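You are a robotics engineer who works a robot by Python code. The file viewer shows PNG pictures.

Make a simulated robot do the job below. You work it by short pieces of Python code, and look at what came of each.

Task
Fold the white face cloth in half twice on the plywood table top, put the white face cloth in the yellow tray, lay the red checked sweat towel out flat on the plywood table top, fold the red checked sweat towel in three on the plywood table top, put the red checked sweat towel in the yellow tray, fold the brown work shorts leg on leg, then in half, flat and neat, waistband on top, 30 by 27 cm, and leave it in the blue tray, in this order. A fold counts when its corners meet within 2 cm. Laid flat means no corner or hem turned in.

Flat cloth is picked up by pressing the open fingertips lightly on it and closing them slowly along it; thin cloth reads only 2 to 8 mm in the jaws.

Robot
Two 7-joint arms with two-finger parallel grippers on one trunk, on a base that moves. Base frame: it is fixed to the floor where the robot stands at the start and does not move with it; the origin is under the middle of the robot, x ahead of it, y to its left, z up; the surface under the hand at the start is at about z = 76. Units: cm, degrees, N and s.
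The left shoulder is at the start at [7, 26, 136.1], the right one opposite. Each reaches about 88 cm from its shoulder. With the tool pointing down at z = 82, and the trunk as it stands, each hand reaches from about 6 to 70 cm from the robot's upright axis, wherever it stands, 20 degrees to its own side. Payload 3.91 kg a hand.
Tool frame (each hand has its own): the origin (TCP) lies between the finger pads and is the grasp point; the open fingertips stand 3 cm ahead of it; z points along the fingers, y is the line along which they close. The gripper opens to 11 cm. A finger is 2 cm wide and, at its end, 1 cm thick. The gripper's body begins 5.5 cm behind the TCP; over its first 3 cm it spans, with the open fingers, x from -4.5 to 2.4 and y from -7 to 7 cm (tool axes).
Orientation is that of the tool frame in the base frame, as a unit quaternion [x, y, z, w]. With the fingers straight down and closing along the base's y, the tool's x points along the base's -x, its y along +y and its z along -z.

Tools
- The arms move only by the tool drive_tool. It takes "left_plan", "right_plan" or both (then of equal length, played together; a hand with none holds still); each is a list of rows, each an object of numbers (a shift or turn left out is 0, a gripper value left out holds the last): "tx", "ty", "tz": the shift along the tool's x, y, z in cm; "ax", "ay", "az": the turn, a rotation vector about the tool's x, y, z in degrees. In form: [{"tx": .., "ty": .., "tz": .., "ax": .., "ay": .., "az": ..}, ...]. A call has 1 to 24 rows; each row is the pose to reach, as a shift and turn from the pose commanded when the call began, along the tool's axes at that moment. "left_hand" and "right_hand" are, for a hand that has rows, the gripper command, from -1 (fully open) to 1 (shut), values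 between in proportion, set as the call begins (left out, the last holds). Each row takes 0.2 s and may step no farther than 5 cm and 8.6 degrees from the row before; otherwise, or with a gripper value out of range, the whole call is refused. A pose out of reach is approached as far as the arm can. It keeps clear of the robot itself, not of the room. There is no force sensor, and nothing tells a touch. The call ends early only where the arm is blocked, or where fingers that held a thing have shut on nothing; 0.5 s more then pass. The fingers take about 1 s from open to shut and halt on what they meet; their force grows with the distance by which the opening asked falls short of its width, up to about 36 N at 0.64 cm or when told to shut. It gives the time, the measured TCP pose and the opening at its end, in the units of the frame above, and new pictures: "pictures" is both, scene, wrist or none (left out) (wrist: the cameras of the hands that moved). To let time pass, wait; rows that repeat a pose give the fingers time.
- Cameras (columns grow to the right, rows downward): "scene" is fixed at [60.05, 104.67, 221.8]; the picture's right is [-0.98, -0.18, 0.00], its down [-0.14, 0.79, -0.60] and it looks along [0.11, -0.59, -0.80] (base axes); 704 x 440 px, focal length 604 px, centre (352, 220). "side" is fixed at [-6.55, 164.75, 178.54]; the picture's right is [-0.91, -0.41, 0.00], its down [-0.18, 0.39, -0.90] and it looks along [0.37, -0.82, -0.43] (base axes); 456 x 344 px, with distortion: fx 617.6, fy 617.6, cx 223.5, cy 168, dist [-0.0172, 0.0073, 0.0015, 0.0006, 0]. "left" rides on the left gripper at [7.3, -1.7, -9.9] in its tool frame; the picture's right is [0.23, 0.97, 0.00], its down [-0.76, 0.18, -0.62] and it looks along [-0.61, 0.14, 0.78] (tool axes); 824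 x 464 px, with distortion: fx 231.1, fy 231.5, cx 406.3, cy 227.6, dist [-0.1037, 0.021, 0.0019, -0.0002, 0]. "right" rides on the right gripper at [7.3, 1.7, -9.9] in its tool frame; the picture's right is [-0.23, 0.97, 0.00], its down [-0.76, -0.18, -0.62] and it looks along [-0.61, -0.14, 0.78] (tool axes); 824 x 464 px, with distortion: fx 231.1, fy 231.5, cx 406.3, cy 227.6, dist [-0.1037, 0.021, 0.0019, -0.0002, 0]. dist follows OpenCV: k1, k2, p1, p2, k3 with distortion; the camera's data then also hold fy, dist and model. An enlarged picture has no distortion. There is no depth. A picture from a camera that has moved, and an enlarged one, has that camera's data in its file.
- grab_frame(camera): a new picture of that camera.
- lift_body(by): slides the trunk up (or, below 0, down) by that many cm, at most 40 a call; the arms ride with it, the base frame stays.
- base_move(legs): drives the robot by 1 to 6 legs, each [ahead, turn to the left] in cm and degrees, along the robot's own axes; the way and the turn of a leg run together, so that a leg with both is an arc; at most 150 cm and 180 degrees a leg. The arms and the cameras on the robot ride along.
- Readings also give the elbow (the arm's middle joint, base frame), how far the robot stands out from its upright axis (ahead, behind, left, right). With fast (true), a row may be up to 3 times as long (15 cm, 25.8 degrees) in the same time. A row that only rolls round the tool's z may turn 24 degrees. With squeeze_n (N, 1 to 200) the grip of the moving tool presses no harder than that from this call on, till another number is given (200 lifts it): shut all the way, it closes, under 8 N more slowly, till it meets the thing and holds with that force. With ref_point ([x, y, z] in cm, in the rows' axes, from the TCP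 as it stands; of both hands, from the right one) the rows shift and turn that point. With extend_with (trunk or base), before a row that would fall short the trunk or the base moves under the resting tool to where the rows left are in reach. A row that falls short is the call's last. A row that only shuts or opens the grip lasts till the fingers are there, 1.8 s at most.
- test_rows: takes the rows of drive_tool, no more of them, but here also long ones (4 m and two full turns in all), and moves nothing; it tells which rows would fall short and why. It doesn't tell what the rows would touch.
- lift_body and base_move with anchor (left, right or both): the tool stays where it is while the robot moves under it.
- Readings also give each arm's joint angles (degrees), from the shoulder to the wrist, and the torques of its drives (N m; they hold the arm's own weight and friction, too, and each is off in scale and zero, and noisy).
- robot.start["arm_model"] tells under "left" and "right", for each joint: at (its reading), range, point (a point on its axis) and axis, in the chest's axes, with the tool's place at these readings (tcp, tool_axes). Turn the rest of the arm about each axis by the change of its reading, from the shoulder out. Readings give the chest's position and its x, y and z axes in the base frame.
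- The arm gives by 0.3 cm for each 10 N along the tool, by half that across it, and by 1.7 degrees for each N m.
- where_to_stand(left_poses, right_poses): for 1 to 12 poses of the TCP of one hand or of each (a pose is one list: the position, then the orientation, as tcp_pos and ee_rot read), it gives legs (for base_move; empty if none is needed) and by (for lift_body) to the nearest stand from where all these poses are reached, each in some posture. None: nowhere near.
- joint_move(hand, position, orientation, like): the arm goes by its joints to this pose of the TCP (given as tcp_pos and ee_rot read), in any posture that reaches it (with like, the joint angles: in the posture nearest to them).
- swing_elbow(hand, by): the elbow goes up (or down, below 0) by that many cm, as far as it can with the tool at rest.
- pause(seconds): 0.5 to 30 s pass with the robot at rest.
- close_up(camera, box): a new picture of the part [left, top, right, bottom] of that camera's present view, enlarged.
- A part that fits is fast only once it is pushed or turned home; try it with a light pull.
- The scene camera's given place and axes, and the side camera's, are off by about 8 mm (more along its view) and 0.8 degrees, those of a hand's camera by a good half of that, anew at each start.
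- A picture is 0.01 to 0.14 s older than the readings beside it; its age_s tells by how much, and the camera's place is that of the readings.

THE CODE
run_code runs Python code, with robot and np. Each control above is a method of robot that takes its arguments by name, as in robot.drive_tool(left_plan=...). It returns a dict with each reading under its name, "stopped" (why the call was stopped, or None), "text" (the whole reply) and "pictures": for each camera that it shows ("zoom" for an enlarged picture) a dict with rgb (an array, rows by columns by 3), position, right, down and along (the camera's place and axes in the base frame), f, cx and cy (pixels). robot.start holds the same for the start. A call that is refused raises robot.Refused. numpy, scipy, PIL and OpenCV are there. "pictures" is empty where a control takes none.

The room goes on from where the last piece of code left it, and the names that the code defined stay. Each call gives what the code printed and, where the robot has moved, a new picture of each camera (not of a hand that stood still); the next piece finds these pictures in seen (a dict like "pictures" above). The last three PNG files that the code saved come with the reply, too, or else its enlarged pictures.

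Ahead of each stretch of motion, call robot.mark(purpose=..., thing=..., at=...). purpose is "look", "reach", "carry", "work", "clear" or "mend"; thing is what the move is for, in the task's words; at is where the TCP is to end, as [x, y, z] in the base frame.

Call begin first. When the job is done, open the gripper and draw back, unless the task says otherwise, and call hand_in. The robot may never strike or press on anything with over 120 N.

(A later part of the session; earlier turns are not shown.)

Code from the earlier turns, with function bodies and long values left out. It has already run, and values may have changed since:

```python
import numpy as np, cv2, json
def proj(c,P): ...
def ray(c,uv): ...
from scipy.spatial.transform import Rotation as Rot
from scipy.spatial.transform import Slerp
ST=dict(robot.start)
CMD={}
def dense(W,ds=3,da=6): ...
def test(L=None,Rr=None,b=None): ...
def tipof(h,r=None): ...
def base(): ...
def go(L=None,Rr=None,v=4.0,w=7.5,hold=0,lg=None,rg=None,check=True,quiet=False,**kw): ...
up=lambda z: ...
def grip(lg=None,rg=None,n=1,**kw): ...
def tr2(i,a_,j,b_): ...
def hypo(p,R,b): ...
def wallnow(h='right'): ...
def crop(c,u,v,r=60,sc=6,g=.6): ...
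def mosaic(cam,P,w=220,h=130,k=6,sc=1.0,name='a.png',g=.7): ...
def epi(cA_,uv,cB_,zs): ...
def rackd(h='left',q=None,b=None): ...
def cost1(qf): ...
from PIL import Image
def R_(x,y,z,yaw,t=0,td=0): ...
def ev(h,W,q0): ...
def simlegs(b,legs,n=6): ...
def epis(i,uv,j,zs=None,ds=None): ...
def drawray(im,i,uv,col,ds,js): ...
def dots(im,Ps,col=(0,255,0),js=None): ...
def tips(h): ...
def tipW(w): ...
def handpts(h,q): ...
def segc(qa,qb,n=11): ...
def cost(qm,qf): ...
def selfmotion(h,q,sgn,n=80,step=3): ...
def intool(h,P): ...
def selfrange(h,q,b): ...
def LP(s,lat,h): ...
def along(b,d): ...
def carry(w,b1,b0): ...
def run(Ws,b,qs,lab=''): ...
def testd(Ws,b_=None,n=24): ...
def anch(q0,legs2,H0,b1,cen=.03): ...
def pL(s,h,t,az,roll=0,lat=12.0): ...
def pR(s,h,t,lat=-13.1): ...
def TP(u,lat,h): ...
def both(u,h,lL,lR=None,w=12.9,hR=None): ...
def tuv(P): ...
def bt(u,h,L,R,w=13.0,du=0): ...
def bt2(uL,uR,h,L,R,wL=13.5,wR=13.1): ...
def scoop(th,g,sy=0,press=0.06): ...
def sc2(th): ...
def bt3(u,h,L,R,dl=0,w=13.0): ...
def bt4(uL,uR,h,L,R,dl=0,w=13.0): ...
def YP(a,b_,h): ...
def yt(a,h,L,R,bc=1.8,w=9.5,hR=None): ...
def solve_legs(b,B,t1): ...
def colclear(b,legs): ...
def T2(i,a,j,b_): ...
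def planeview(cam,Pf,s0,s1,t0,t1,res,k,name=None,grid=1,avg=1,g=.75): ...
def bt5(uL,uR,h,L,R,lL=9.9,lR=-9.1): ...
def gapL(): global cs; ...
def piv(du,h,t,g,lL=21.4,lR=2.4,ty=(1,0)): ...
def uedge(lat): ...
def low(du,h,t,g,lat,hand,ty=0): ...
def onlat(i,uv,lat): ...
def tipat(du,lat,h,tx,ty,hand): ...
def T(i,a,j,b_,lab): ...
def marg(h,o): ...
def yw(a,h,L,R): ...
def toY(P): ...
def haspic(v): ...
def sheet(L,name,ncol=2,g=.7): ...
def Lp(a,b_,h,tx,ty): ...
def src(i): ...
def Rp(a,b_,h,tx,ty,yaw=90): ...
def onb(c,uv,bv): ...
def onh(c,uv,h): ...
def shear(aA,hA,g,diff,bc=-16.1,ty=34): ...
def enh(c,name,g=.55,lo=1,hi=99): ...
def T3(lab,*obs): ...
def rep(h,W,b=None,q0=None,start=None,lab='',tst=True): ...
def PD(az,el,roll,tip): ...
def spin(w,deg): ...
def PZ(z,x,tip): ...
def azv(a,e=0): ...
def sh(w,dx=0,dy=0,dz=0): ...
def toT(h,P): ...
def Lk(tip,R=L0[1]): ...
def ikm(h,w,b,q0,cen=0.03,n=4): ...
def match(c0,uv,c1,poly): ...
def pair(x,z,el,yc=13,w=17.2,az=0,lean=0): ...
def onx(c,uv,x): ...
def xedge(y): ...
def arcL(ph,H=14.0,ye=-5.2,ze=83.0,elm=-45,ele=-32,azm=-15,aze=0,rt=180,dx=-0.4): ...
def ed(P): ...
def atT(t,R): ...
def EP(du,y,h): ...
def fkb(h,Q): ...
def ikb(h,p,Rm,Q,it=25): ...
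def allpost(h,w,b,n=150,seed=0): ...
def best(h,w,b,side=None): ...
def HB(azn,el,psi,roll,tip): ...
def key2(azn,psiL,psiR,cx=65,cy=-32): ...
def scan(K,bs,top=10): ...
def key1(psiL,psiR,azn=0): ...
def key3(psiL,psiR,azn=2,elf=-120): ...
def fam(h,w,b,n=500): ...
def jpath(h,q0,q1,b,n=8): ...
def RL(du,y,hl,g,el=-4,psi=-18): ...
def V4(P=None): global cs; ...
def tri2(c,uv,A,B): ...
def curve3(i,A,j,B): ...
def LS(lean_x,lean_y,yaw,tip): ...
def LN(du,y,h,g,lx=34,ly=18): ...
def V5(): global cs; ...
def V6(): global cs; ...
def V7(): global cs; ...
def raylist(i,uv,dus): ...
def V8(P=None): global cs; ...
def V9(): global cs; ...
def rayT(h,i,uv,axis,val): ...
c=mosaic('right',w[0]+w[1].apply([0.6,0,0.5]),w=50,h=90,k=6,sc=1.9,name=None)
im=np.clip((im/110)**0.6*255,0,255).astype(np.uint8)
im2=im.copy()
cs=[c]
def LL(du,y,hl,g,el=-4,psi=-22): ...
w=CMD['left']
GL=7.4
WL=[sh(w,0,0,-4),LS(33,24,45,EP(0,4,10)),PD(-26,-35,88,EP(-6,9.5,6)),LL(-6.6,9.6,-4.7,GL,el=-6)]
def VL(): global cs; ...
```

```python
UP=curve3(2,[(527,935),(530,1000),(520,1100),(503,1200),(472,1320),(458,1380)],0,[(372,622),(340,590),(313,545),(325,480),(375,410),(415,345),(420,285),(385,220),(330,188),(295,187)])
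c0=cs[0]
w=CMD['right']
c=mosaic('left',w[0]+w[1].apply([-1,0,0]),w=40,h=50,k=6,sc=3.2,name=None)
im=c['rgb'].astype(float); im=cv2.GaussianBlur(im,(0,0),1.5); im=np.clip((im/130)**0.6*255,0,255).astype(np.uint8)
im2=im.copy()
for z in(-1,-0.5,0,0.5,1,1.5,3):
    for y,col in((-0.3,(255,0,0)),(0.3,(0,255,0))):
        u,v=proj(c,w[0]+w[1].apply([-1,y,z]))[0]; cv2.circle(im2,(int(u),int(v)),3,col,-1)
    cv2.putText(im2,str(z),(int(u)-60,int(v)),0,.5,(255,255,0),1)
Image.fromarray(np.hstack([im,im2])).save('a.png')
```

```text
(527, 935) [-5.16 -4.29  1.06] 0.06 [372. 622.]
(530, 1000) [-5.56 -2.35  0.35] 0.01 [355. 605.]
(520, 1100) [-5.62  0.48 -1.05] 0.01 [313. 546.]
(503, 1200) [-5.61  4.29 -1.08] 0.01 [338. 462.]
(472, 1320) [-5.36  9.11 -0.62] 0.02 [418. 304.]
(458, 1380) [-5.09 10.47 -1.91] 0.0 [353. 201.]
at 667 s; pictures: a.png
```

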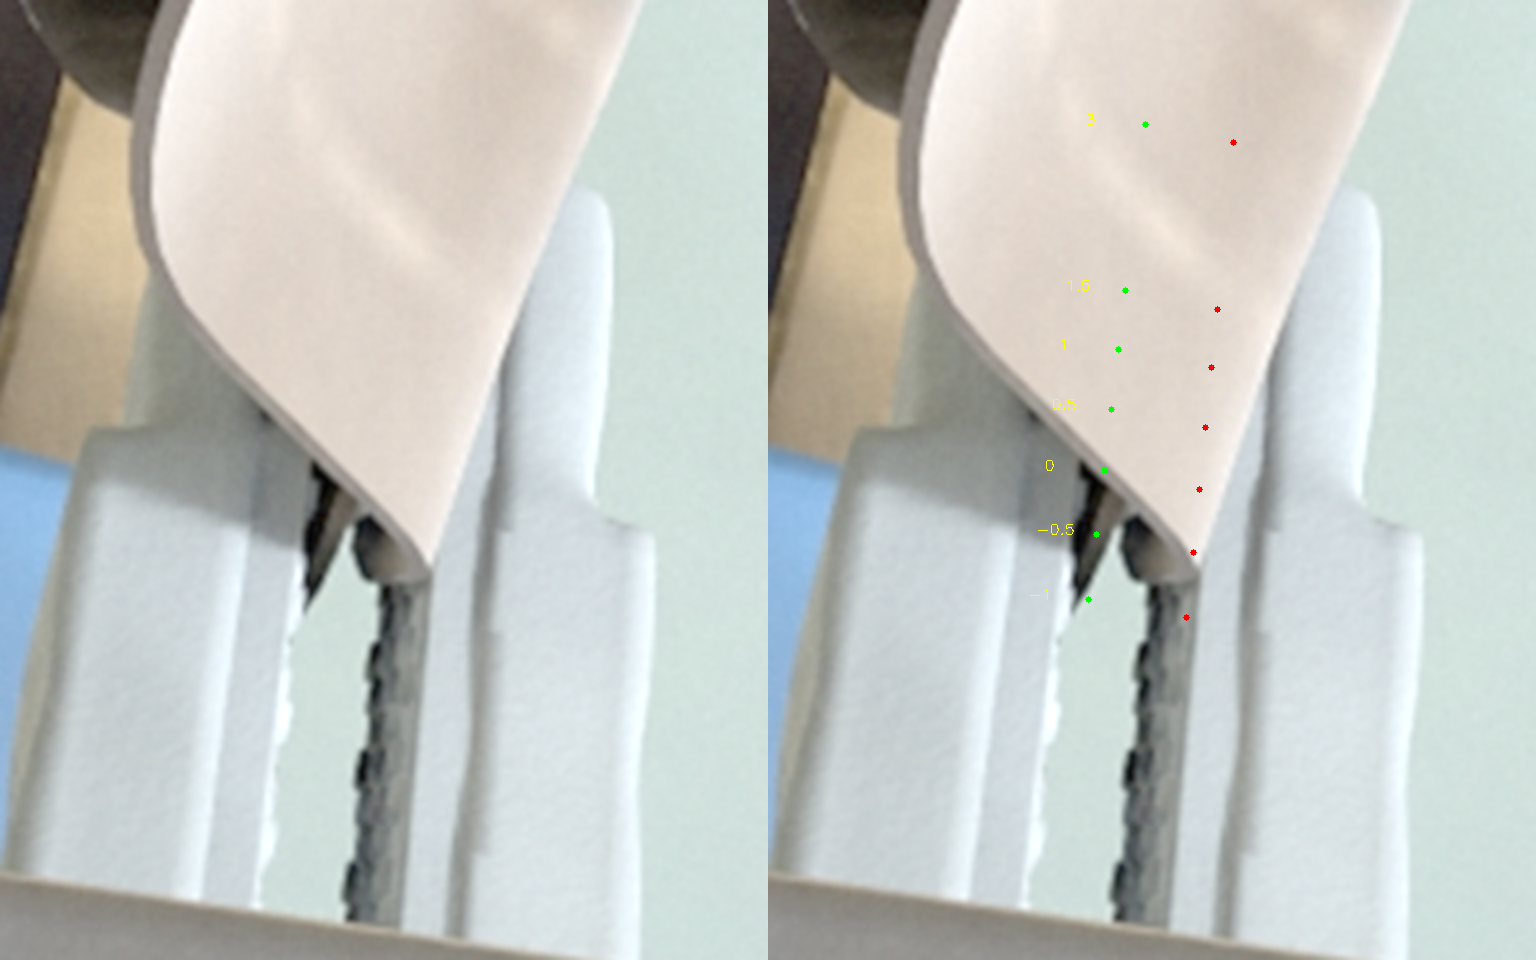

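```python
GL=7.4; ps=-30
WL=[LL(-1.2,4.5,-4.4,GL,psi=ps),LL(-1.2,4.5,-3.1,GL,psi=ps),LL(-1.7,4.5,-2.0,GL,psi=ps),LL(-1.8,4.5,-1.0,GL,psi=ps)]
W2=[LL(-1.5,4.5,-0.5,1.4,psi=ps),LL(-1.2,8.2,0.0,1.4,psi=-22)]
rep('left',WL+W2)
go(WL,None,v=[1.6,0.9,0.7,0.7],w=3)
VL()
```

```text
l (0.0, 9, 61, 13) [ 17  12 -83  76  56  -8 -58] el [49. 38. 93.] rack 53.0 every row is in reach
l tip [83.04  4.58 82.65] err [ 0.    0.06 -0.04] [-0.2  0.1  0.2] gap 7.37 q [  32   12 -108   77   65  -19  -46] el [56.8, 38.1, 96.9]
r tip [83.03 -6.36 80.58] err [-0.07  0.03 -0.05] [-0.1  0.2  0.1] gap 0.63 q [  1  -3 -50  73  66   3 -79] el [40.6, -15.1, 91.6]
t 669.0 base (30.8, 6.7, 0.3, -6.9) stopped None
at 669 s; pictures: scene, left, side, a.png
```

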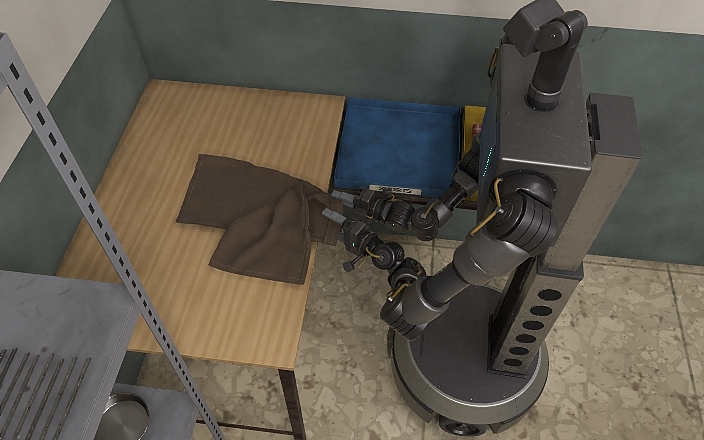

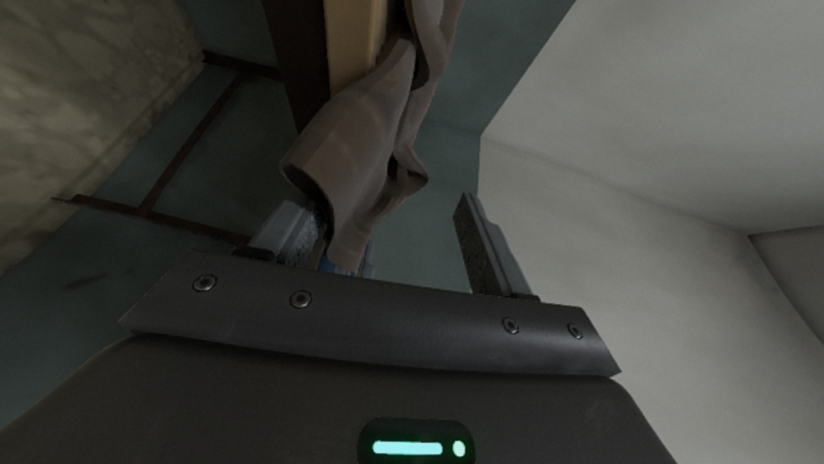

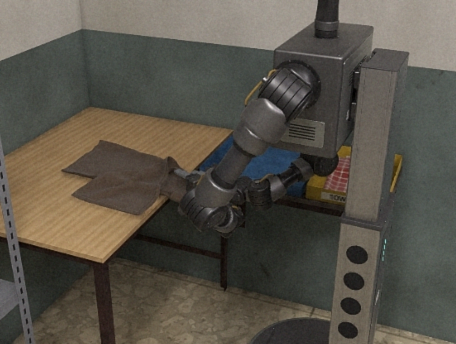

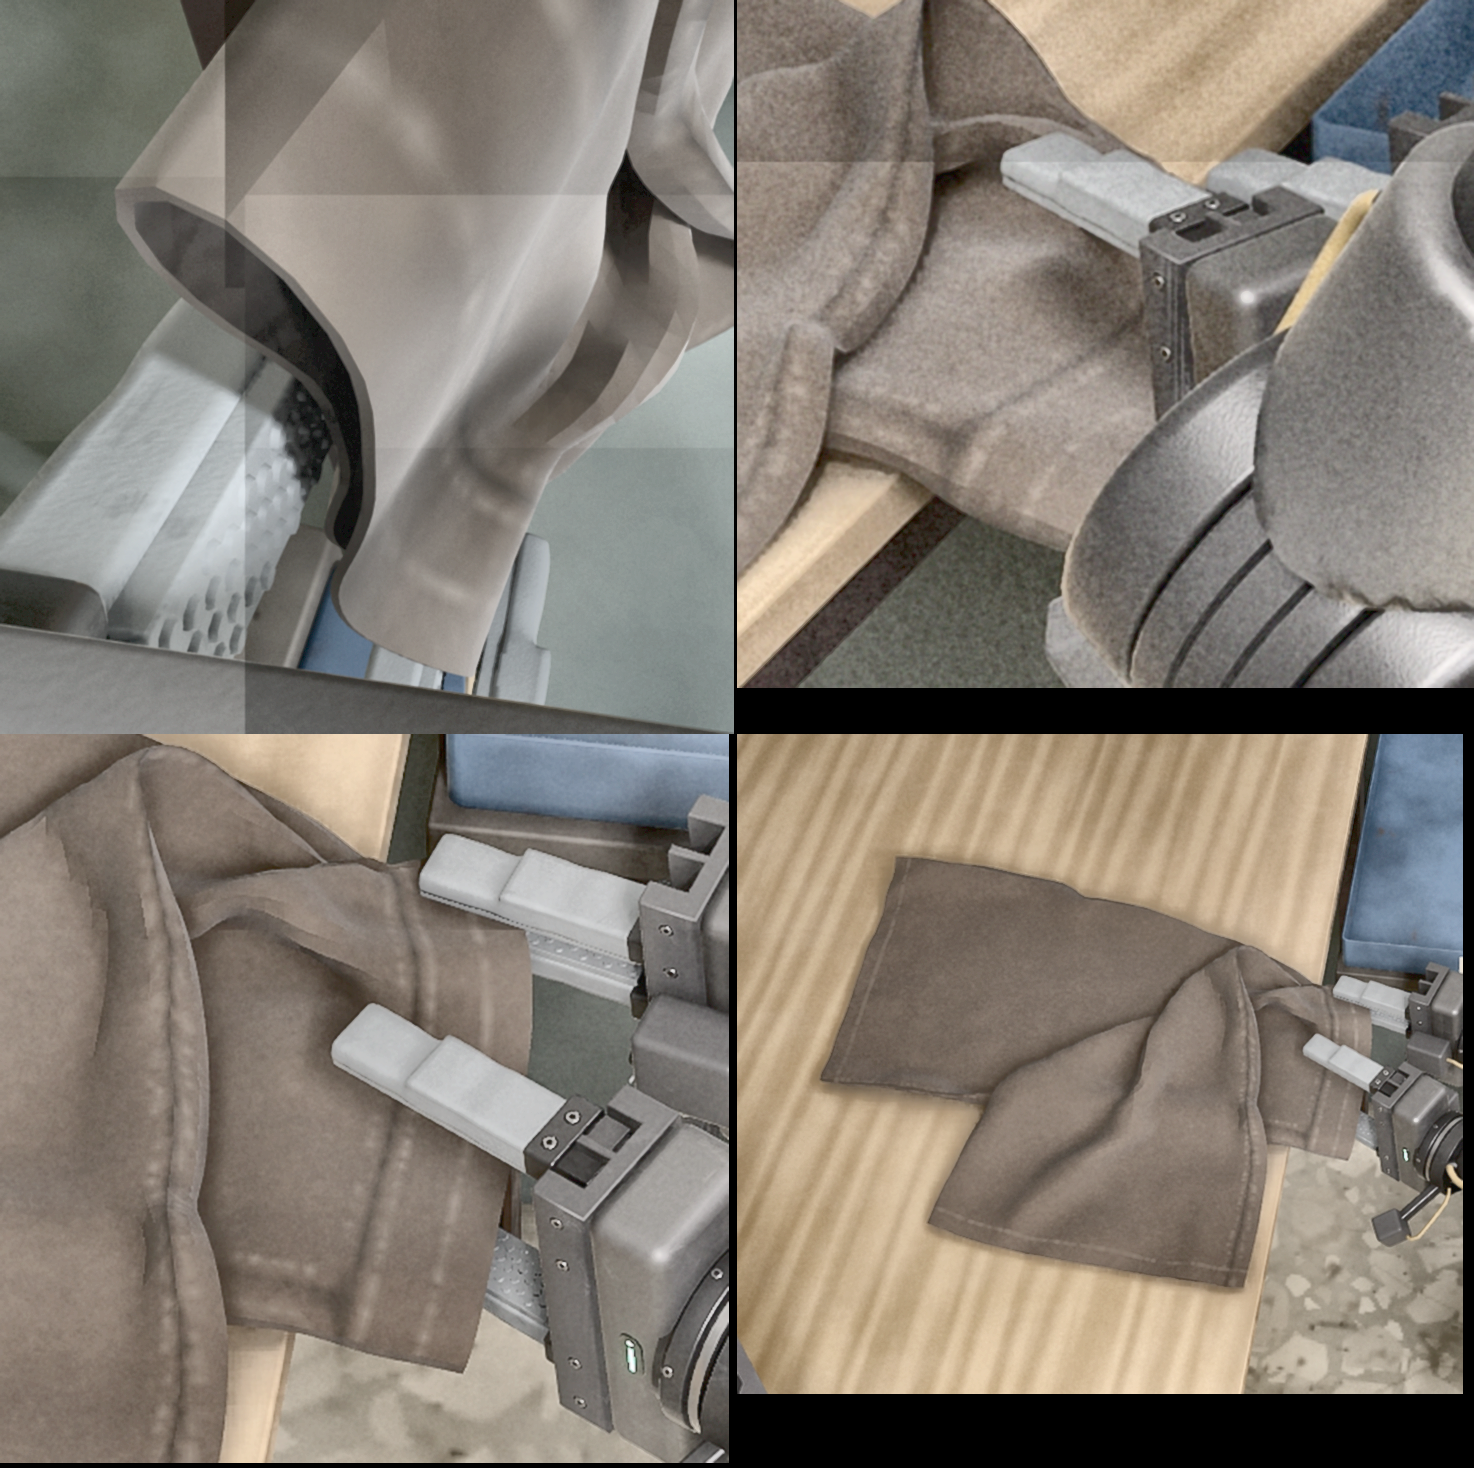

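```python
go([LL(-1.6,4.5,-0.45,1.6,psi=ps)],None,v=0.9,w=3,lg=1.6,quiet=True)
go([LL(-1.25,7.5,-0.2,1.6,psi=-22)],None,v=0.8,w=3)
VL()
```

```text
l tip [83.28  7.53 80.53] err [ 0.03  0.04 -0.07] [-0.3 -0.  -0.2] gap 1.57 q [  28   11 -107   71   70  -20  -46] el [54.8, 36.9, 95.6]
r tip [83.01 -6.37 80.58] err [-0.09  0.02 -0.05] [-0.1  0.2  0.1] gap 0.63 q [  1  -3 -50  74  66   2 -79] el [40.6, -15.2, 91.6]
t 671.4 base (30.8, 6.7, 0.3, -6.9) stopped None
at 672 s; pictures: scene, left, side, a.png
```

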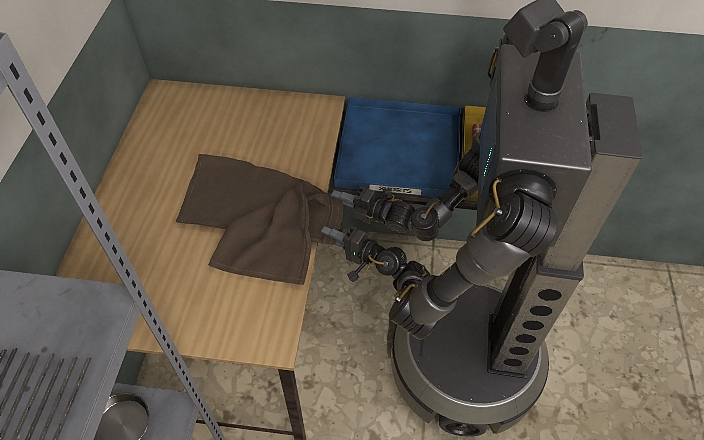

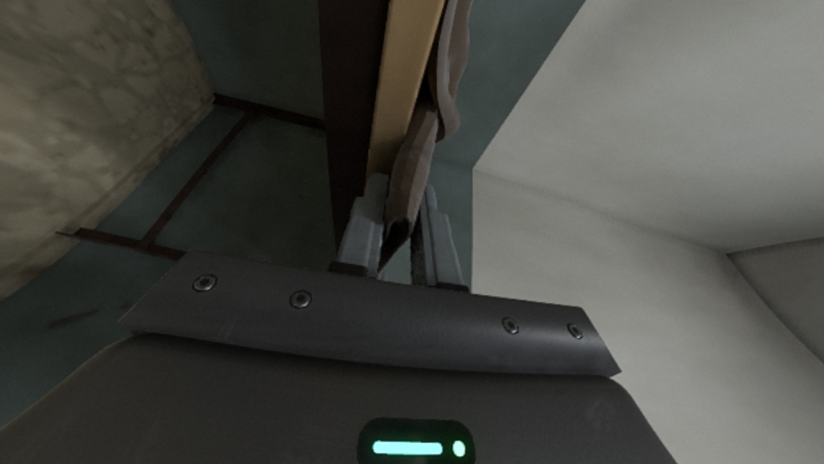

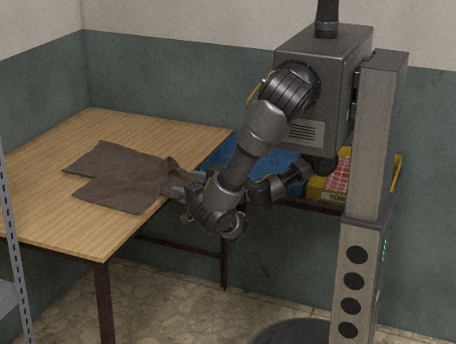

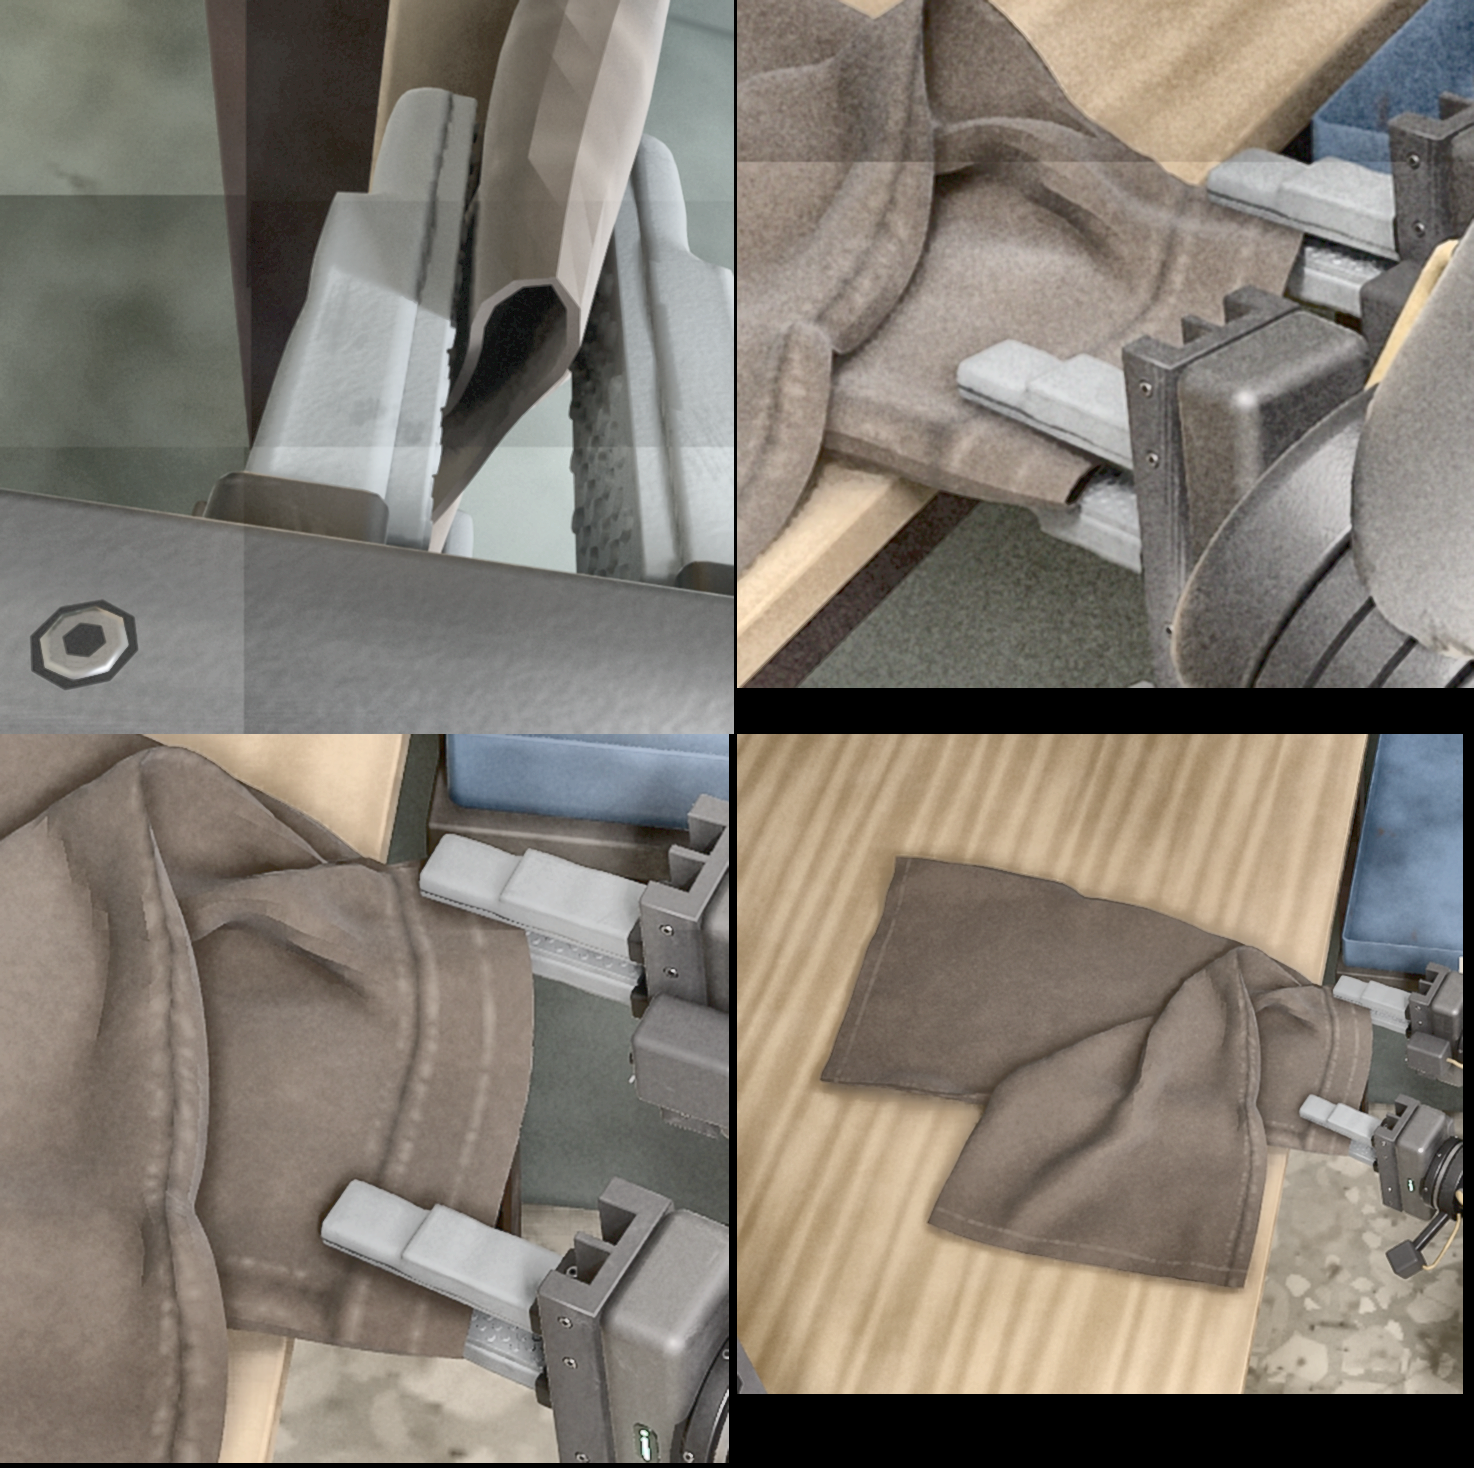

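```python
P,e=tr2(0,(535,280),1,(1072,503)); print('fold corner',ed(P),toT('left',P),e)
grip(0,None,squeeze_n=24)
GLw,GRw=CMD['left'],CMD['right']
print(ed(tipof('left')),ed(tipof('right')),np.linalg.norm(tipof('left')-tipof('right')))
VL()
```

```text
fold corner [-5.51 11.32  0.59] [ 2.1  -0.31 -2.49] 0.07
l tip [83.3   7.51 80.59] err [ 0.05  0.02 -0.01] [-0.3 -0.  -0.2] gap 0.59 q [  28   11 -107   71   70  -20  -47] el [54.8, 36.9, 95.6]
r tip [83.02 -6.37 80.58] err [-0.08  0.02 -0.05] [-0.1  0.2  0.1] gap 0.63 q [  1  -3 -50  74  66   2 -79] el [40.6, -15.2, 91.6]
t 672.9 base (30.8, 6.7, 0.3, -6.9) stopped None
[-1.15  7.51  0.59] [-2.01 -6.37  0.58] 13.891285060581508
at 673 s; pictures: scene, left, side, a.png
```

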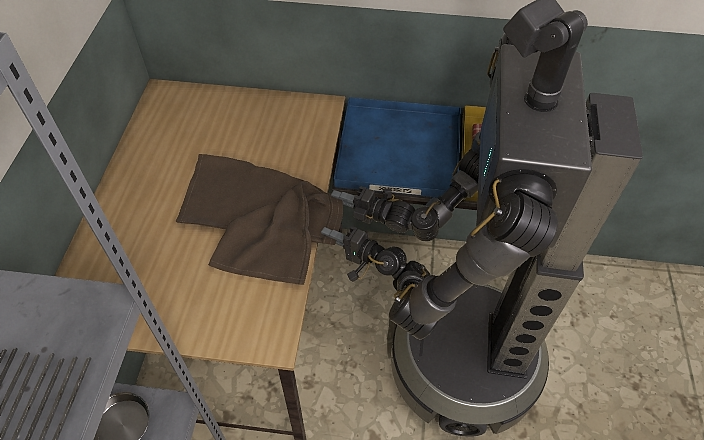

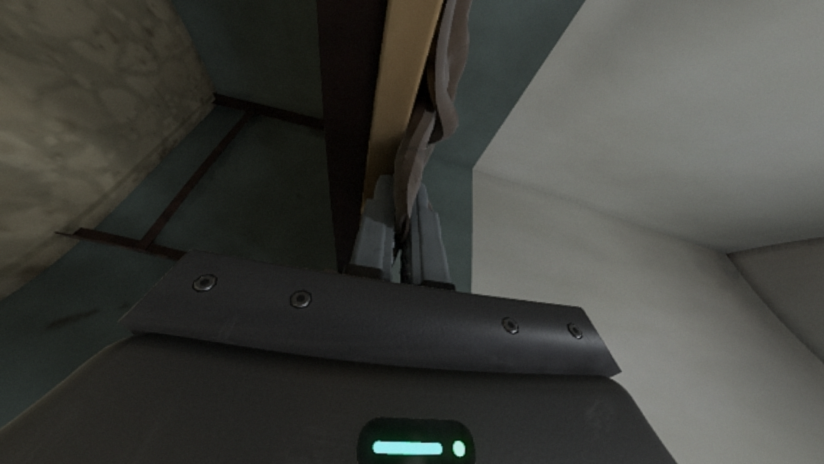

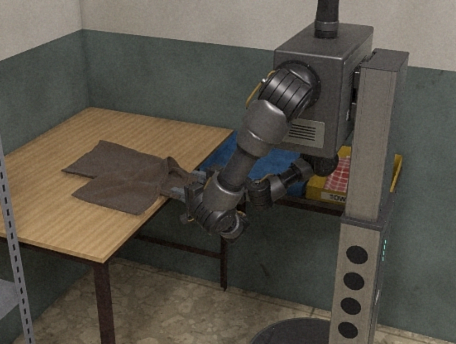

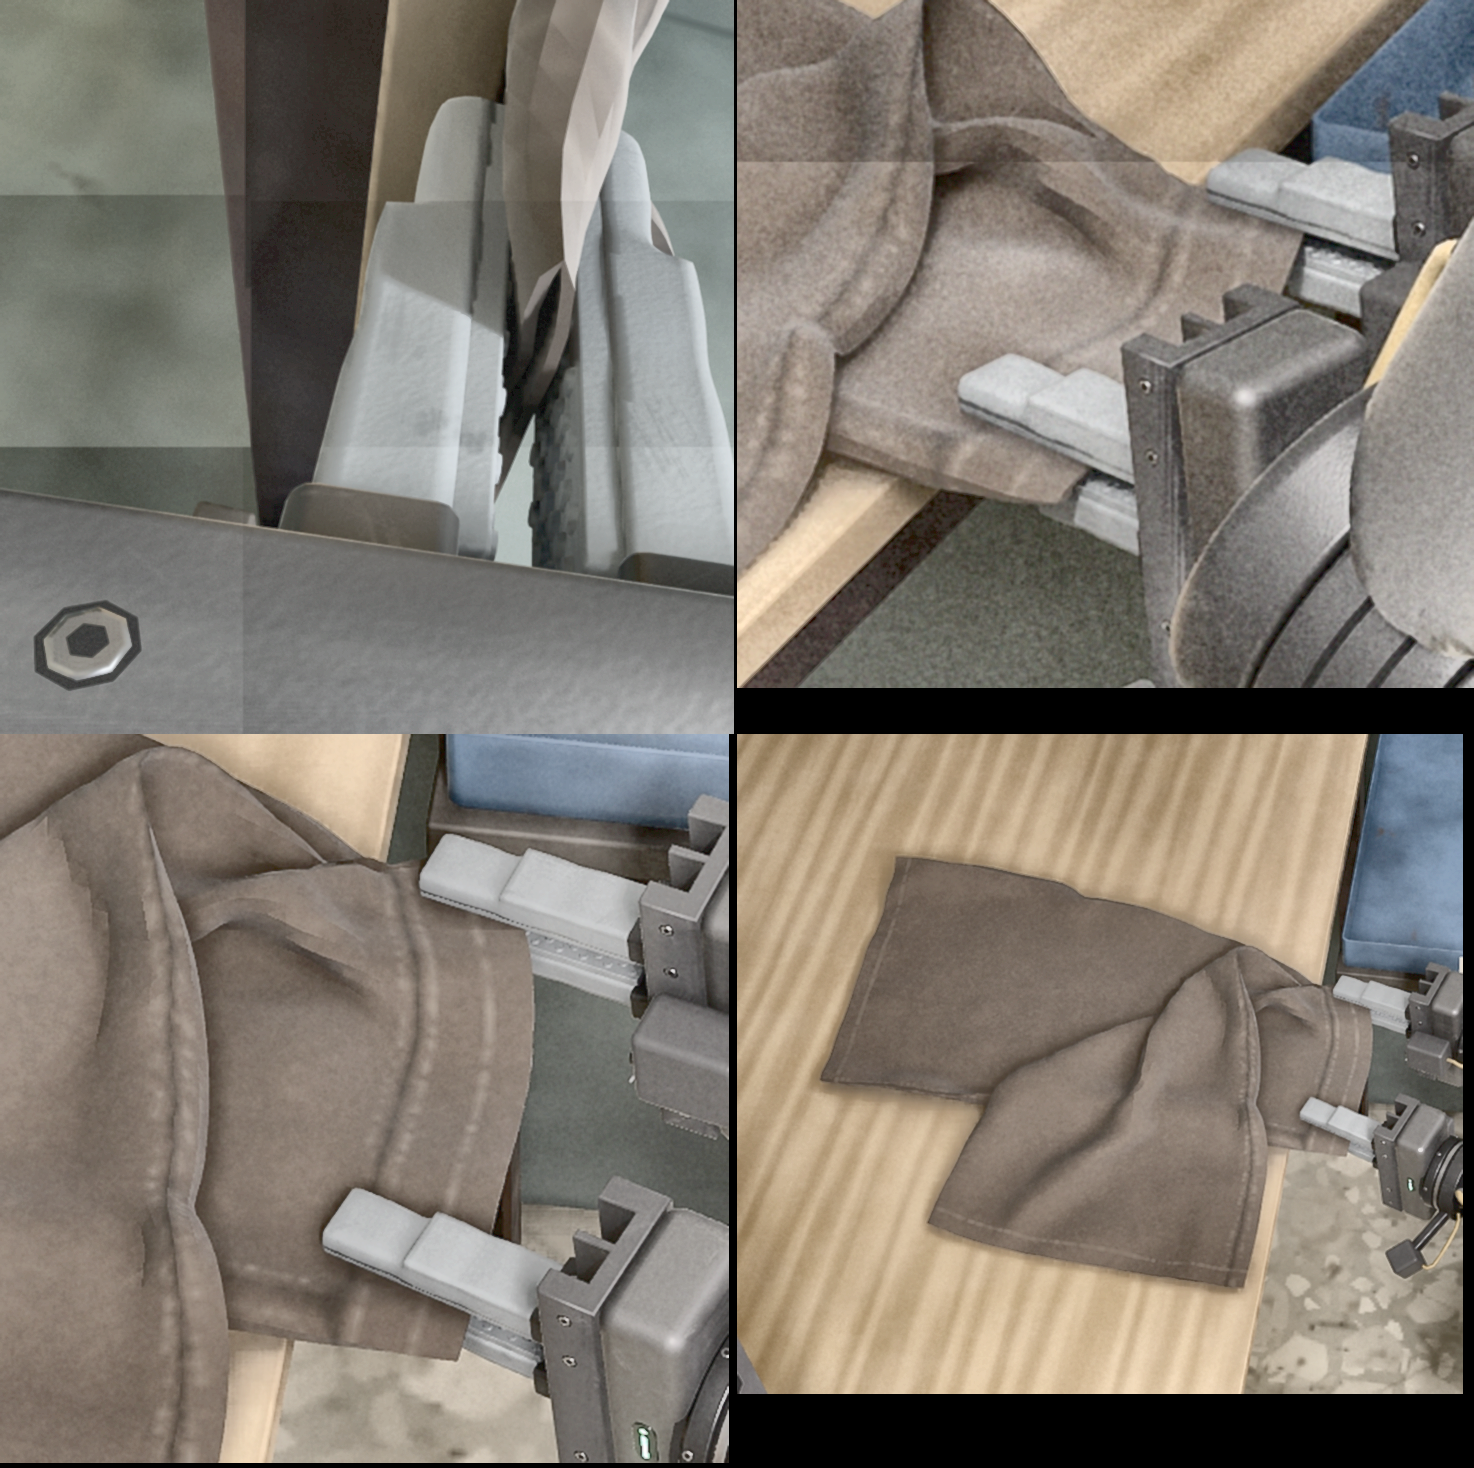

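```python
def FR(azn,el,tilt=0): return Rot.from_euler('z',azn,degrees=True)*Rot.from_euler('y',-el,degrees=True)*Rot.from_euler('z',tilt,degrees=True)
O0=(tipW(GLw)+tipW(GRw))/2; F0=FR(2.5,-4)
RELS=[(F0.inv().apply(w[0]-O0),F0.inv()*w[1]) for w in(GLw,GRw)]
def BP(x,y,z,el,azn=2.0,tilt=0,wid=0,yl=0,yr=0):
    F=FR(azn,el,tilt); out=[]
    for (p,R),s,yy in zip(RELS,(1,-1),(yl,yr)):
        w=(np.array([x,y,z])+F.apply(p+[0,s*wid/2,0]),F*R)
        if yy: w=atT(tipW(w),F*Rot.from_euler('z',yy,degrees=True)*R)
        out.append(w)
    return tuple(out)
CC=F0.inv().apply(GLw[0]+GLw[1].apply([2.3,0,-2.45])-O0); CO=F0.inv().apply(GRw[0]+GRw[1].apply([1.55,0,1.35])-O0)
print(O0.round(1),'centre corner',CC.round(2),'outer corner',CO.round(2))
b=base(); qs=[ST['left_joint angles'],ST['right_joint angles']]
b1=b[:3]+(6.0,); dz=b1[3]-b[3]
H0=tuple((w[0]+up(dz),w[1]) for w in(GLw,GRw))
for xt,yt,elt in((90,0,-30),(92,-3,-30),(92,-3,-40),(88,-3,-20)):
    UPW=[H0,BP(86,0,104,-20),BP(xt,yt,116,elt),BP(xt,yt,127.5,elt)]
    q1=run(UPW,b1,qs,str((xt,yt,elt))); print(testd(UPW,b1)[:150] if False else test([w[0] for w in UPW],[w[1] for w in UPW],b1)[:150])
```

```text
[83.2  0.6 80.6] centre corner [-3.8  11.12  0.  ] outer corner [-2.43 -7.9  -0.  ]
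(90, 0, -30) l (0.0, 13, 62, 8) [ 30 -10 -24 122 -15 -91 -59] el [ 59.  25. 112.] rack 47.7
(90, 0, -30) r (5.5, 0, 36, 3) [  25  -23  -31  121   84  -39 -168] el [ 55.  -3. 112.] rack 
right hand would fall short: row 3, 4 (row 3: the arm would meet the robot's body; short by 8.8 cm and 6.0 degrees; another posture of the arm reaches
(92, -3, -30) l (0.0, 16, 59, 10) [ 36  -7 -31 115 -12 -88 -52] el [ 62.  27. 113.] rack 47.6
(92, -3, -30) r (4.6, 0, 36, 4) [  29  -23  -23  120   84  -43 -172] el [ 57.  -3. 113.] rack 
right hand would fall short: row 3, 4 (row 3: the arm would meet the robot's body; short by 8.2 cm and 5.0 degrees; the last pose is in reach with the
(92, -3, -40) l (0.0, 2, 59, 7) [ 35 -21 -15 112 -25 -98 -56] el [ 60.  18. 115.] rack 48.3
(92, -3, -40) r (7.6, 0, 36, 4) [  31  -23  -22  116   84  -44 -172] el [ 58.  -3. 114.] rack 
right hand would fall short: row 3, 4 (row 3: the arm would meet the robot's body; short by 12.1 cm and 16.0 degrees; another posture of the arm reach
(88, -3, -20) l (0.2, 0, 59, 5) [  27  -23  -42  121   84  -67 -154] el [ 55.  16. 113.] rack 49.1
(88, -3, -20) r (2.6, 0, 36, 3) [  21  -23  -31  130   84  -36 -171] el [ 53.  -3. 111.] rack 
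right hand would fall short: row 3, 4 (row 3: the arm would meet the robot's body; short by 3.1 cm and 0.0 degrees; the last pose is in reach with the
at 673 s; pictures: scene, side
```

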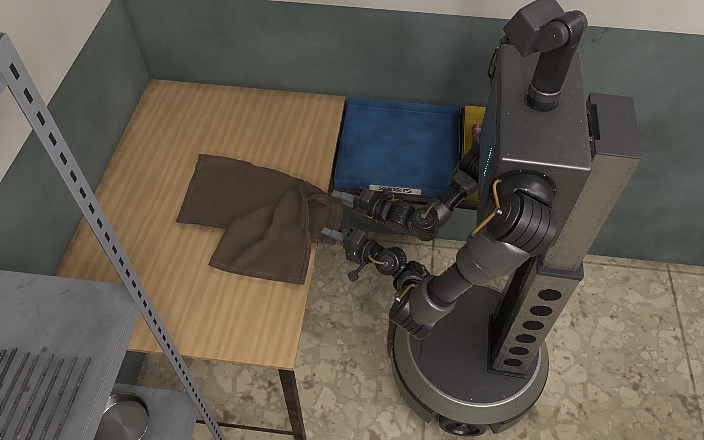

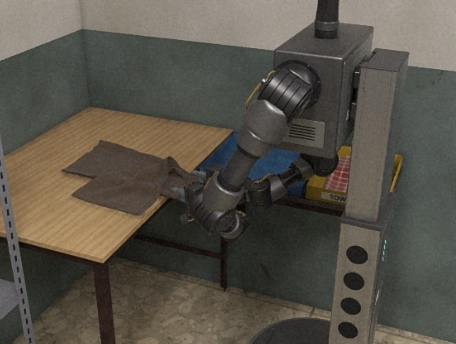

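```python
def tst(Ws,b_): 
    D=[dense([w[i] for w in Ws],ds=100,da=400) for i in(0,1)]
    L=[];R_=[]
    n=max(1,24//len(Ws))
    for a,c in zip([Ws[0]]+Ws[:-1],Ws):
        for k in range(1,n+1):
            t=k/n
            for i,out in((0,L),(1,R_)): out.append((a[i][0]*(1-t)+c[i][0]*t,Slerp([0,1],Rot.concatenate([a[i][1],c[i][1]]))(t)))
    return test(L,R_,b_)
for xt,yt,elt,az in((91,-2,-10,20),(91,-2,-25,20),(93,-4,-35,20),(95,-4,-25,25),(91,-2,-45,20)):
    UPW=[H0,BP(87,0,104,-10,10),BP(xt,yt,116,elt*0.7,az),BP(xt,yt,127.5,elt,az)]
    q1=run(UPW,b1,qs,str((xt,yt,elt,az))); print(tst(UPW,b1)[:170])
```

```text
(91, -2, -10, 20) l (0.0, 0, 55, 4) [  23  -23  -52  113   79  -39 -139] el [ 53.  16. 112.] rack 53.4
(91, -2, -10, 20) r (0.0, 17, 28, 9) [  25   -2  -34  127   66  -60 -137] el [ 56. -16. 109.] rack 
left hand would fall short: row 21, 22, 23, 24 (row 21: the arm would meet the robot's body; short by 1.0 cm and 0.0 degrees; another posture of the arm reaches the last 
(91, -2, -25, 20) l (3.1, 0, 54, 4) [  27  -23  -48  114   84  -51 -139] el [ 55.  16. 113.] rack 53.4
(91, -2, -25, 20) r (2.6, 0, 30, 6) [  31  -16  -23  123   84  -64 -172] el [ 59.  -8. 113.] rack 
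left hand would fall short: row 19, 20, 21, 22, 23, 24 (row 19: the arm would meet the robot's body; short by 1.7 cm and 1.0 degrees; the last pose is in reach with the t
(93, -4, -35, 20) l (4.6, 0, 53, 5) [  35  -23  -45  105   84  -62 -130] el [ 59.  16. 115.] rack 53.4
(93, -4, -35, 20) r (4.9, 0, 29, 7) [  36  -12  -20  116   84  -71 -172] el [ 62. -10. 114.] rack 
left hand would fall short: row 18, 19, 20, 21, 22, 23, 24 (row 18: the arm would meet the robot's body; short by 1.0 cm and 1.0 degrees; the last pose is in reach with t
(95, -4, -25, 25) l (3.0, 0, 51, 5) [  35  -23  -50  101   84  -51 -127] el [ 59.  16. 115.] rack 53.4
(95, -4, -25, 25) r (0.0, 20, 23, 9) [ 33   7 -19 119   0 -84 -81] el [ 61. -23. 112.] rack 
left hand would fall short: row 18, 19, 20, 21, 22, 23, 24 (row 18: the arm would meet the robot's body; short by 1.1 cm and 1.0 degrees; the last pose is in reach with t
(91, -2, -45, 20) l (7.4, 0, 54, 4) [  33  -23  -40  110   84  -69 -132] el [ 58.  16. 115.] rack 51.9
(91, -2, -45, 20) r (8.5, 0, 34, 6) [  35  -13  -23  115   84  -69 -172] el [ 61.  -9. 114.] rack 
left hand would fall short: row 17, 18, 19, 20, 21, 22, 23, 24 (row 17: the arm would meet the robot's body; short by 0.8 cm and 1.0 degrees; another posture of the arm r
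at 673 s; pictures: scene, side
```

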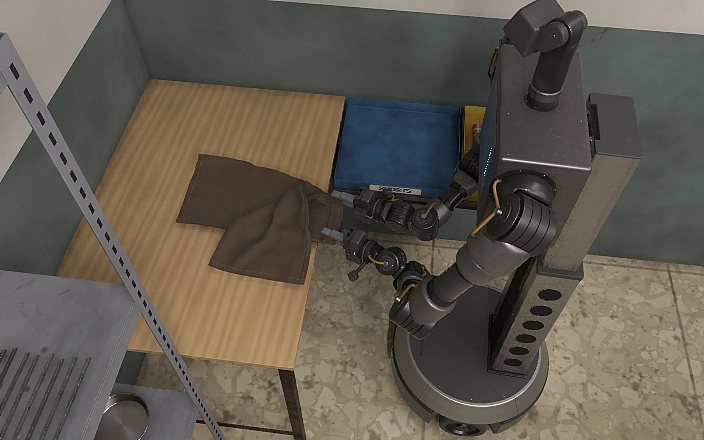

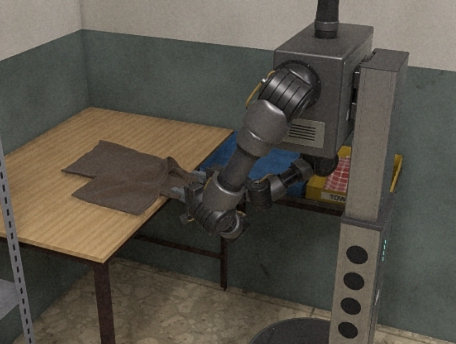

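```python
def fam(h,w,b,n=500,step=25):
    X=allpost(h,w,b,n=n); X=X[(X[:,8]>0.5)&(X[:,9]>5)&(X[:,1]<70)]
    if not len(X): print('   none'); return
    X=X[np.argsort(-X[:,2])]; kept=[]
    for x in X:
        if all(np.abs(x[:7]-k[:7]).max()>step for k in kept): print('   ',h[0],x[:7].round().astype(int),'m %d body %d wall %d'%tuple(x[8:11]),x[11:].round().astype(int)); kept.append(x)
for lab,W,b_ in[('A',BP(87,1,100,-40,10),b1),('B',BP(94,1,127.5,-35,15),b1)]:
    print(lab)
    for i,h in enumerate(('left','right')): fam(h,W[i],b_)
bT=(3,2,-18,5)
for lab,W,b_ in[('C',BP(51,-27,121,-35),bT),('D',BP(75,-27,99,-50),bT[:3]+(-5,)),('E',BP(56,-27,79,-40),bT[:3]+(-5,))]:
    print(lab)
    for i,h in enumerate(('left','right')): fam(h,W[i],b_)
```

```text
A
    l [  -1  -19  -21  104   22  -52 -104] m 3 body 5 wall 64 [ 40  19 107]
    l [  9   0 -43 104  30 -57 -78] m 22 body 10 wall 64 [ 46  31 105]
    l [ 23  13 -65 104  31 -62 -52] m 36 body 14 wall 64 [ 53  39 108]
    l [ 38  19 -84 104  26 -66 -27] m 40 body 17 wall 64 [ 60  42 113]
    l [  53   21 -101  104   15  -69    1] m 39 body 20 wall 64 [ 66  43 120]
    l [  65   18 -113  105    2  -70   27] m 34 body 21 wall 64 [ 70  42 125]
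    l [  74   12 -123  104  -11  -69   52] m 23 body 21 wall 64 [ 73  39 130]
    l [  83    4 -134  104  -23  -68   78] m 12 body 20 wall 64 [ 75  33 136]
    r [   6  -18  -25  102   62  -43 -141] m 5 body 5 wall 42 [ 44  -6 107]
    r [  18   -1  -52   99   83  -56 -127] m 0 body 9 wall 35 [ 51 -16 107]
    r [ 43  16 -66  99 -79 -95  50] m 5 body 17 wall 25 [ 64 -27 116]
    r [ 46  21 -75 103 -53 -93  33] m 22 body 19 wall 22 [ 65 -30 118]
    r [ 49  24 -84 105 -27 -92  15] m 23 body 20 wall 20 [ 65 -31 119]
    r [ 53  24 -94 105   0 -92  -2] m 23 body 21 wall 20 [ 66 -32 120]
    r [  56   23 -104  105   27  -92  -20] m 23 body 21 wall 21 [ 67 -31 121]
    r [  58   20 -114  103   54  -93  -38] m 22 body 20 wall 23 [ 68 -29 122]
    r [  61   14 -123   99   83  -96  -58] m 0 body 19 wall 26 [ 70 -26 122]
    r [  85   -6 -137   99  -82  -55  123] m 2 body 18 wall 36 [ 75 -13 136]
B
    l [  38  -22   -7  112  -74 -104   -9] m 0 body 8 wall 62 [ 62  18 117]
    l [  39  -12  -20  114  -48 -100  -19] m 10 body 10 wall 62 [ 63  24 115]
    l [ 41  -4 -33 115 -21 -99 -30] m 16 body 12 wall 62 [ 64  29 116]
    l [ 46   3 -46 115   6 -98 -41] m 16 body 15 wall 62 [ 67  33 117]
    l [ 53   7 -60 115  31 -99 -52] m 15 body 17 wall 62 [ 69  35 121]
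    l [  62    9  -74  113   57 -101  -63] m 13 body 19 wall 62 [ 71  36 125]
    l [103   7 -97 111 -83 -48 108] m 0 body 20 wall 62 [ 75  34 150]
    l [ 121   -1 -123  113  -59  -40  117] m 22 body 16 wall 62 [ 71  30 160]
    l [ 136  -16 -146  115  -33  -35  127] m 1 body 10 wall 62 [ 64  21 166]
    r [  42  -20    6  111  -83 -114  -28] m 0 body 10 wall 41 [ 64  -7 118]
    r [  41   -8  -10  114  -57 -109  -35] m 6 body 12 wall 37 [ 65 -14 116]
    r [  43    3  -25  115  -31 -107  -43] m 8 body 14 wall 32 [ 66 -20 117]
    r [  48   11  -39  116   -6 -106  -52] m 9 body 17 wall 27 [ 67 -24 119]
    r [  55   17  -55  115   20 -106  -61] m 9 body 20 wall 24 [ 69 -28 123]
    r [  65   21  -73  114   46 -108  -70] m 7 body 22 wall 22 [ 71 -30 128]
    r [  81   20  -99  112   79 -113  -80] m 2 body 23 wall 22 [ 74 -29 136]
    r [ 113   10 -114  111  -82  -40   99] m 1 body 20 wall 29 [ 73 -23 156]
    r [ 130   -3 -141  114  -54  -32  107] m 5 body 14 wall 35 [ 68 -15 164]
C
    l [  33  -15  -39  115  -64 -114   15] m 0 body 7 wall 39 [ 35   7 112]
    l [  41   -6  -53  117  -39 -112    8] m 3 body 11 wall 39 [ 40  10 114]
    l [  51    0  -68  118  -13 -110    1] m 4 body 14 wall 39 [ 45  13 118]
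    l [  62    3  -84  117   15 -110   -8] m 4 body 17 wall 39 [ 49  13 124]
    l [  74    2 -101  117   42 -112  -15] m 3 body 18 wall 39 [ 51  11 130]
    r [  23  -19   14  135  -56 -101  -68] m 3 body 5 wall 22 [ 21 -19 109]
    r [  22   -1   -6  134  -31 -101  -66] m 9 body 10 wall 22 [ 18 -29 107]
    r [  27   17  -27  134   -6 -102  -64] m 9 body 16 wall 14 [ 17 -40 110]
    r [  41   32  -53  134   20 -101  -62] m 9 body 22 wall 5 [ 18 -49 117]
    r [  57   38  -79  134   41 -101  -61] m 9 body 23 wall 1 [ 21 -53 125]
    r [  75   38 -104  135   60 -101  -60] m 9 body 23 wall 0 [ 24 -54 132]
    r [  91   31 -130  135   81 -100  -59] m 2 body 23 wall 1 [ 28 -52 140]
    r [ 116   11 -132  135  -83  -53  121] m 1 body 20 wall 13 [ 33 -40 156]
D
    l [ 40 -22 -12  68  33 -63 -94] m 0 body 9 wall 38 [ 37   3 107]
    l [ 41 -14 -22  70  17 -68 -69] m 9 body 10 wall 38 [ 39   7 105]
    l [ 43  -7 -29  71  -3 -69 -43] m 16 body 12 wall 38 [ 42  10 106]
    l [ 48  -1 -37  70 -23 -67 -17] m 21 body 14 wall 38 [ 45  13 108]
    l [ 56   4 -49  67 -37 -60   9] m 26 body 17 wall 38 [ 49  15 112]
    l [ 68   7 -69  66 -45 -49  34] m 29 body 19 wall 38 [ 52  15 118]
    l [ 80   6 -95  66 -44 -36  57] m 29 body 20 wall 38 [ 54  14 125]
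    l [  93    1 -123   68  -36  -23   80] m 23 body 19 wall 38 [ 53  11 131]
    r [  50  -22    1   56   49  -53 -145] m 0 body 11 wall 23 [ 34 -20 111]
    r [  48  -12  -19   59   37  -65 -119] m 10 body 12 wall 23 [ 32 -25 109]
    r [ 48  -5 -28  63  18 -71 -94] m 18 body 14 wall 23 [ 31 -30 108]
    r [ 51   1 -34  64  -4 -72 -67] m 24 body 15 wall 20 [ 31 -34 109]
    r [ 56   5 -41  62 -25 -69 -42] m 28 body 17 wall 17 [ 32 -36 112]
    r [ 64   8 -54  58 -42 -62 -17] m 31 body 19 wall 15 [ 34 -38 116]
    r [ 75   9 -77  55 -51 -47   8] m 32 body 20 wall 14 [ 36 -39 122]
    r [  85    7 -102   55  -50  -32   29] m 29 body 20 wall 15 [ 37 -38 127]
    r [  94    1 -128   57  -43  -17   49] m 18 body 19 wall 18 [ 38 -35 132]
E
    l [  9 -16 -38  72  36 -32 -79] m 7 body 5 wall 38 [21 11 96]
    l [ 20  -4 -65  71  41 -45 -52] m 18 body 7 wall 38 [30 15 96]
    l [ 32   2 -87  72  38 -56 -26] m 24 body 10 wall 38 [37 16 99]
    l [  44    3 -103   74   26  -64    1] m 26 body 13 wall 38 [ 42  16 103]
    l [  53    2 -113   75   10  -67   27] m 25 body 15 wall 38 [ 45  14 107]
    l [  60   -2 -122   75  -10  -67   54] m 21 body 15 wall 38 [ 47  11 111]
    l [  67   -9 -132   74  -27  -64   81] m 14 body 15 wall 38 [ 47   7 115]
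    l [  72  -18 -145   72  -38  -56  106] m 2 body 15 wall 38 [ 45   2 118]
    r [   5  -19    6   87   14  -36 -129] m 3 body 5 wall 24 [ 12 -15  96]
    r [   7   -1  -20   87   23  -41 -105] m 21 body 10 wall 24 [  9 -26  94]
    r [ 15  15 -45  86  28 -48 -80] m 37 body 14 wall 19 [ 10 -36  96]
    r [ 28  25 -70  86  28 -55 -54] m 47 body 18 wall 11 [ 14 -43 100]
    r [ 43  28 -94  87  21 -60 -27] m 51 body 21 wall 7 [ 19 -47 106]
    r [  57   27 -113   87   11  -63   -2] m 34 body 22 wall 6 [ 24 -48 111]
    r [  68   21 -129   87   -2  -63   25] m 17 body 22 wall 8 [ 29 -46 116]
    r [  76   12 -143   87  -14  -62   52] m 3 body 21 wall 11 [ 34 -42 120]
at 673 s; pictures: none, as the robot has not moved
```

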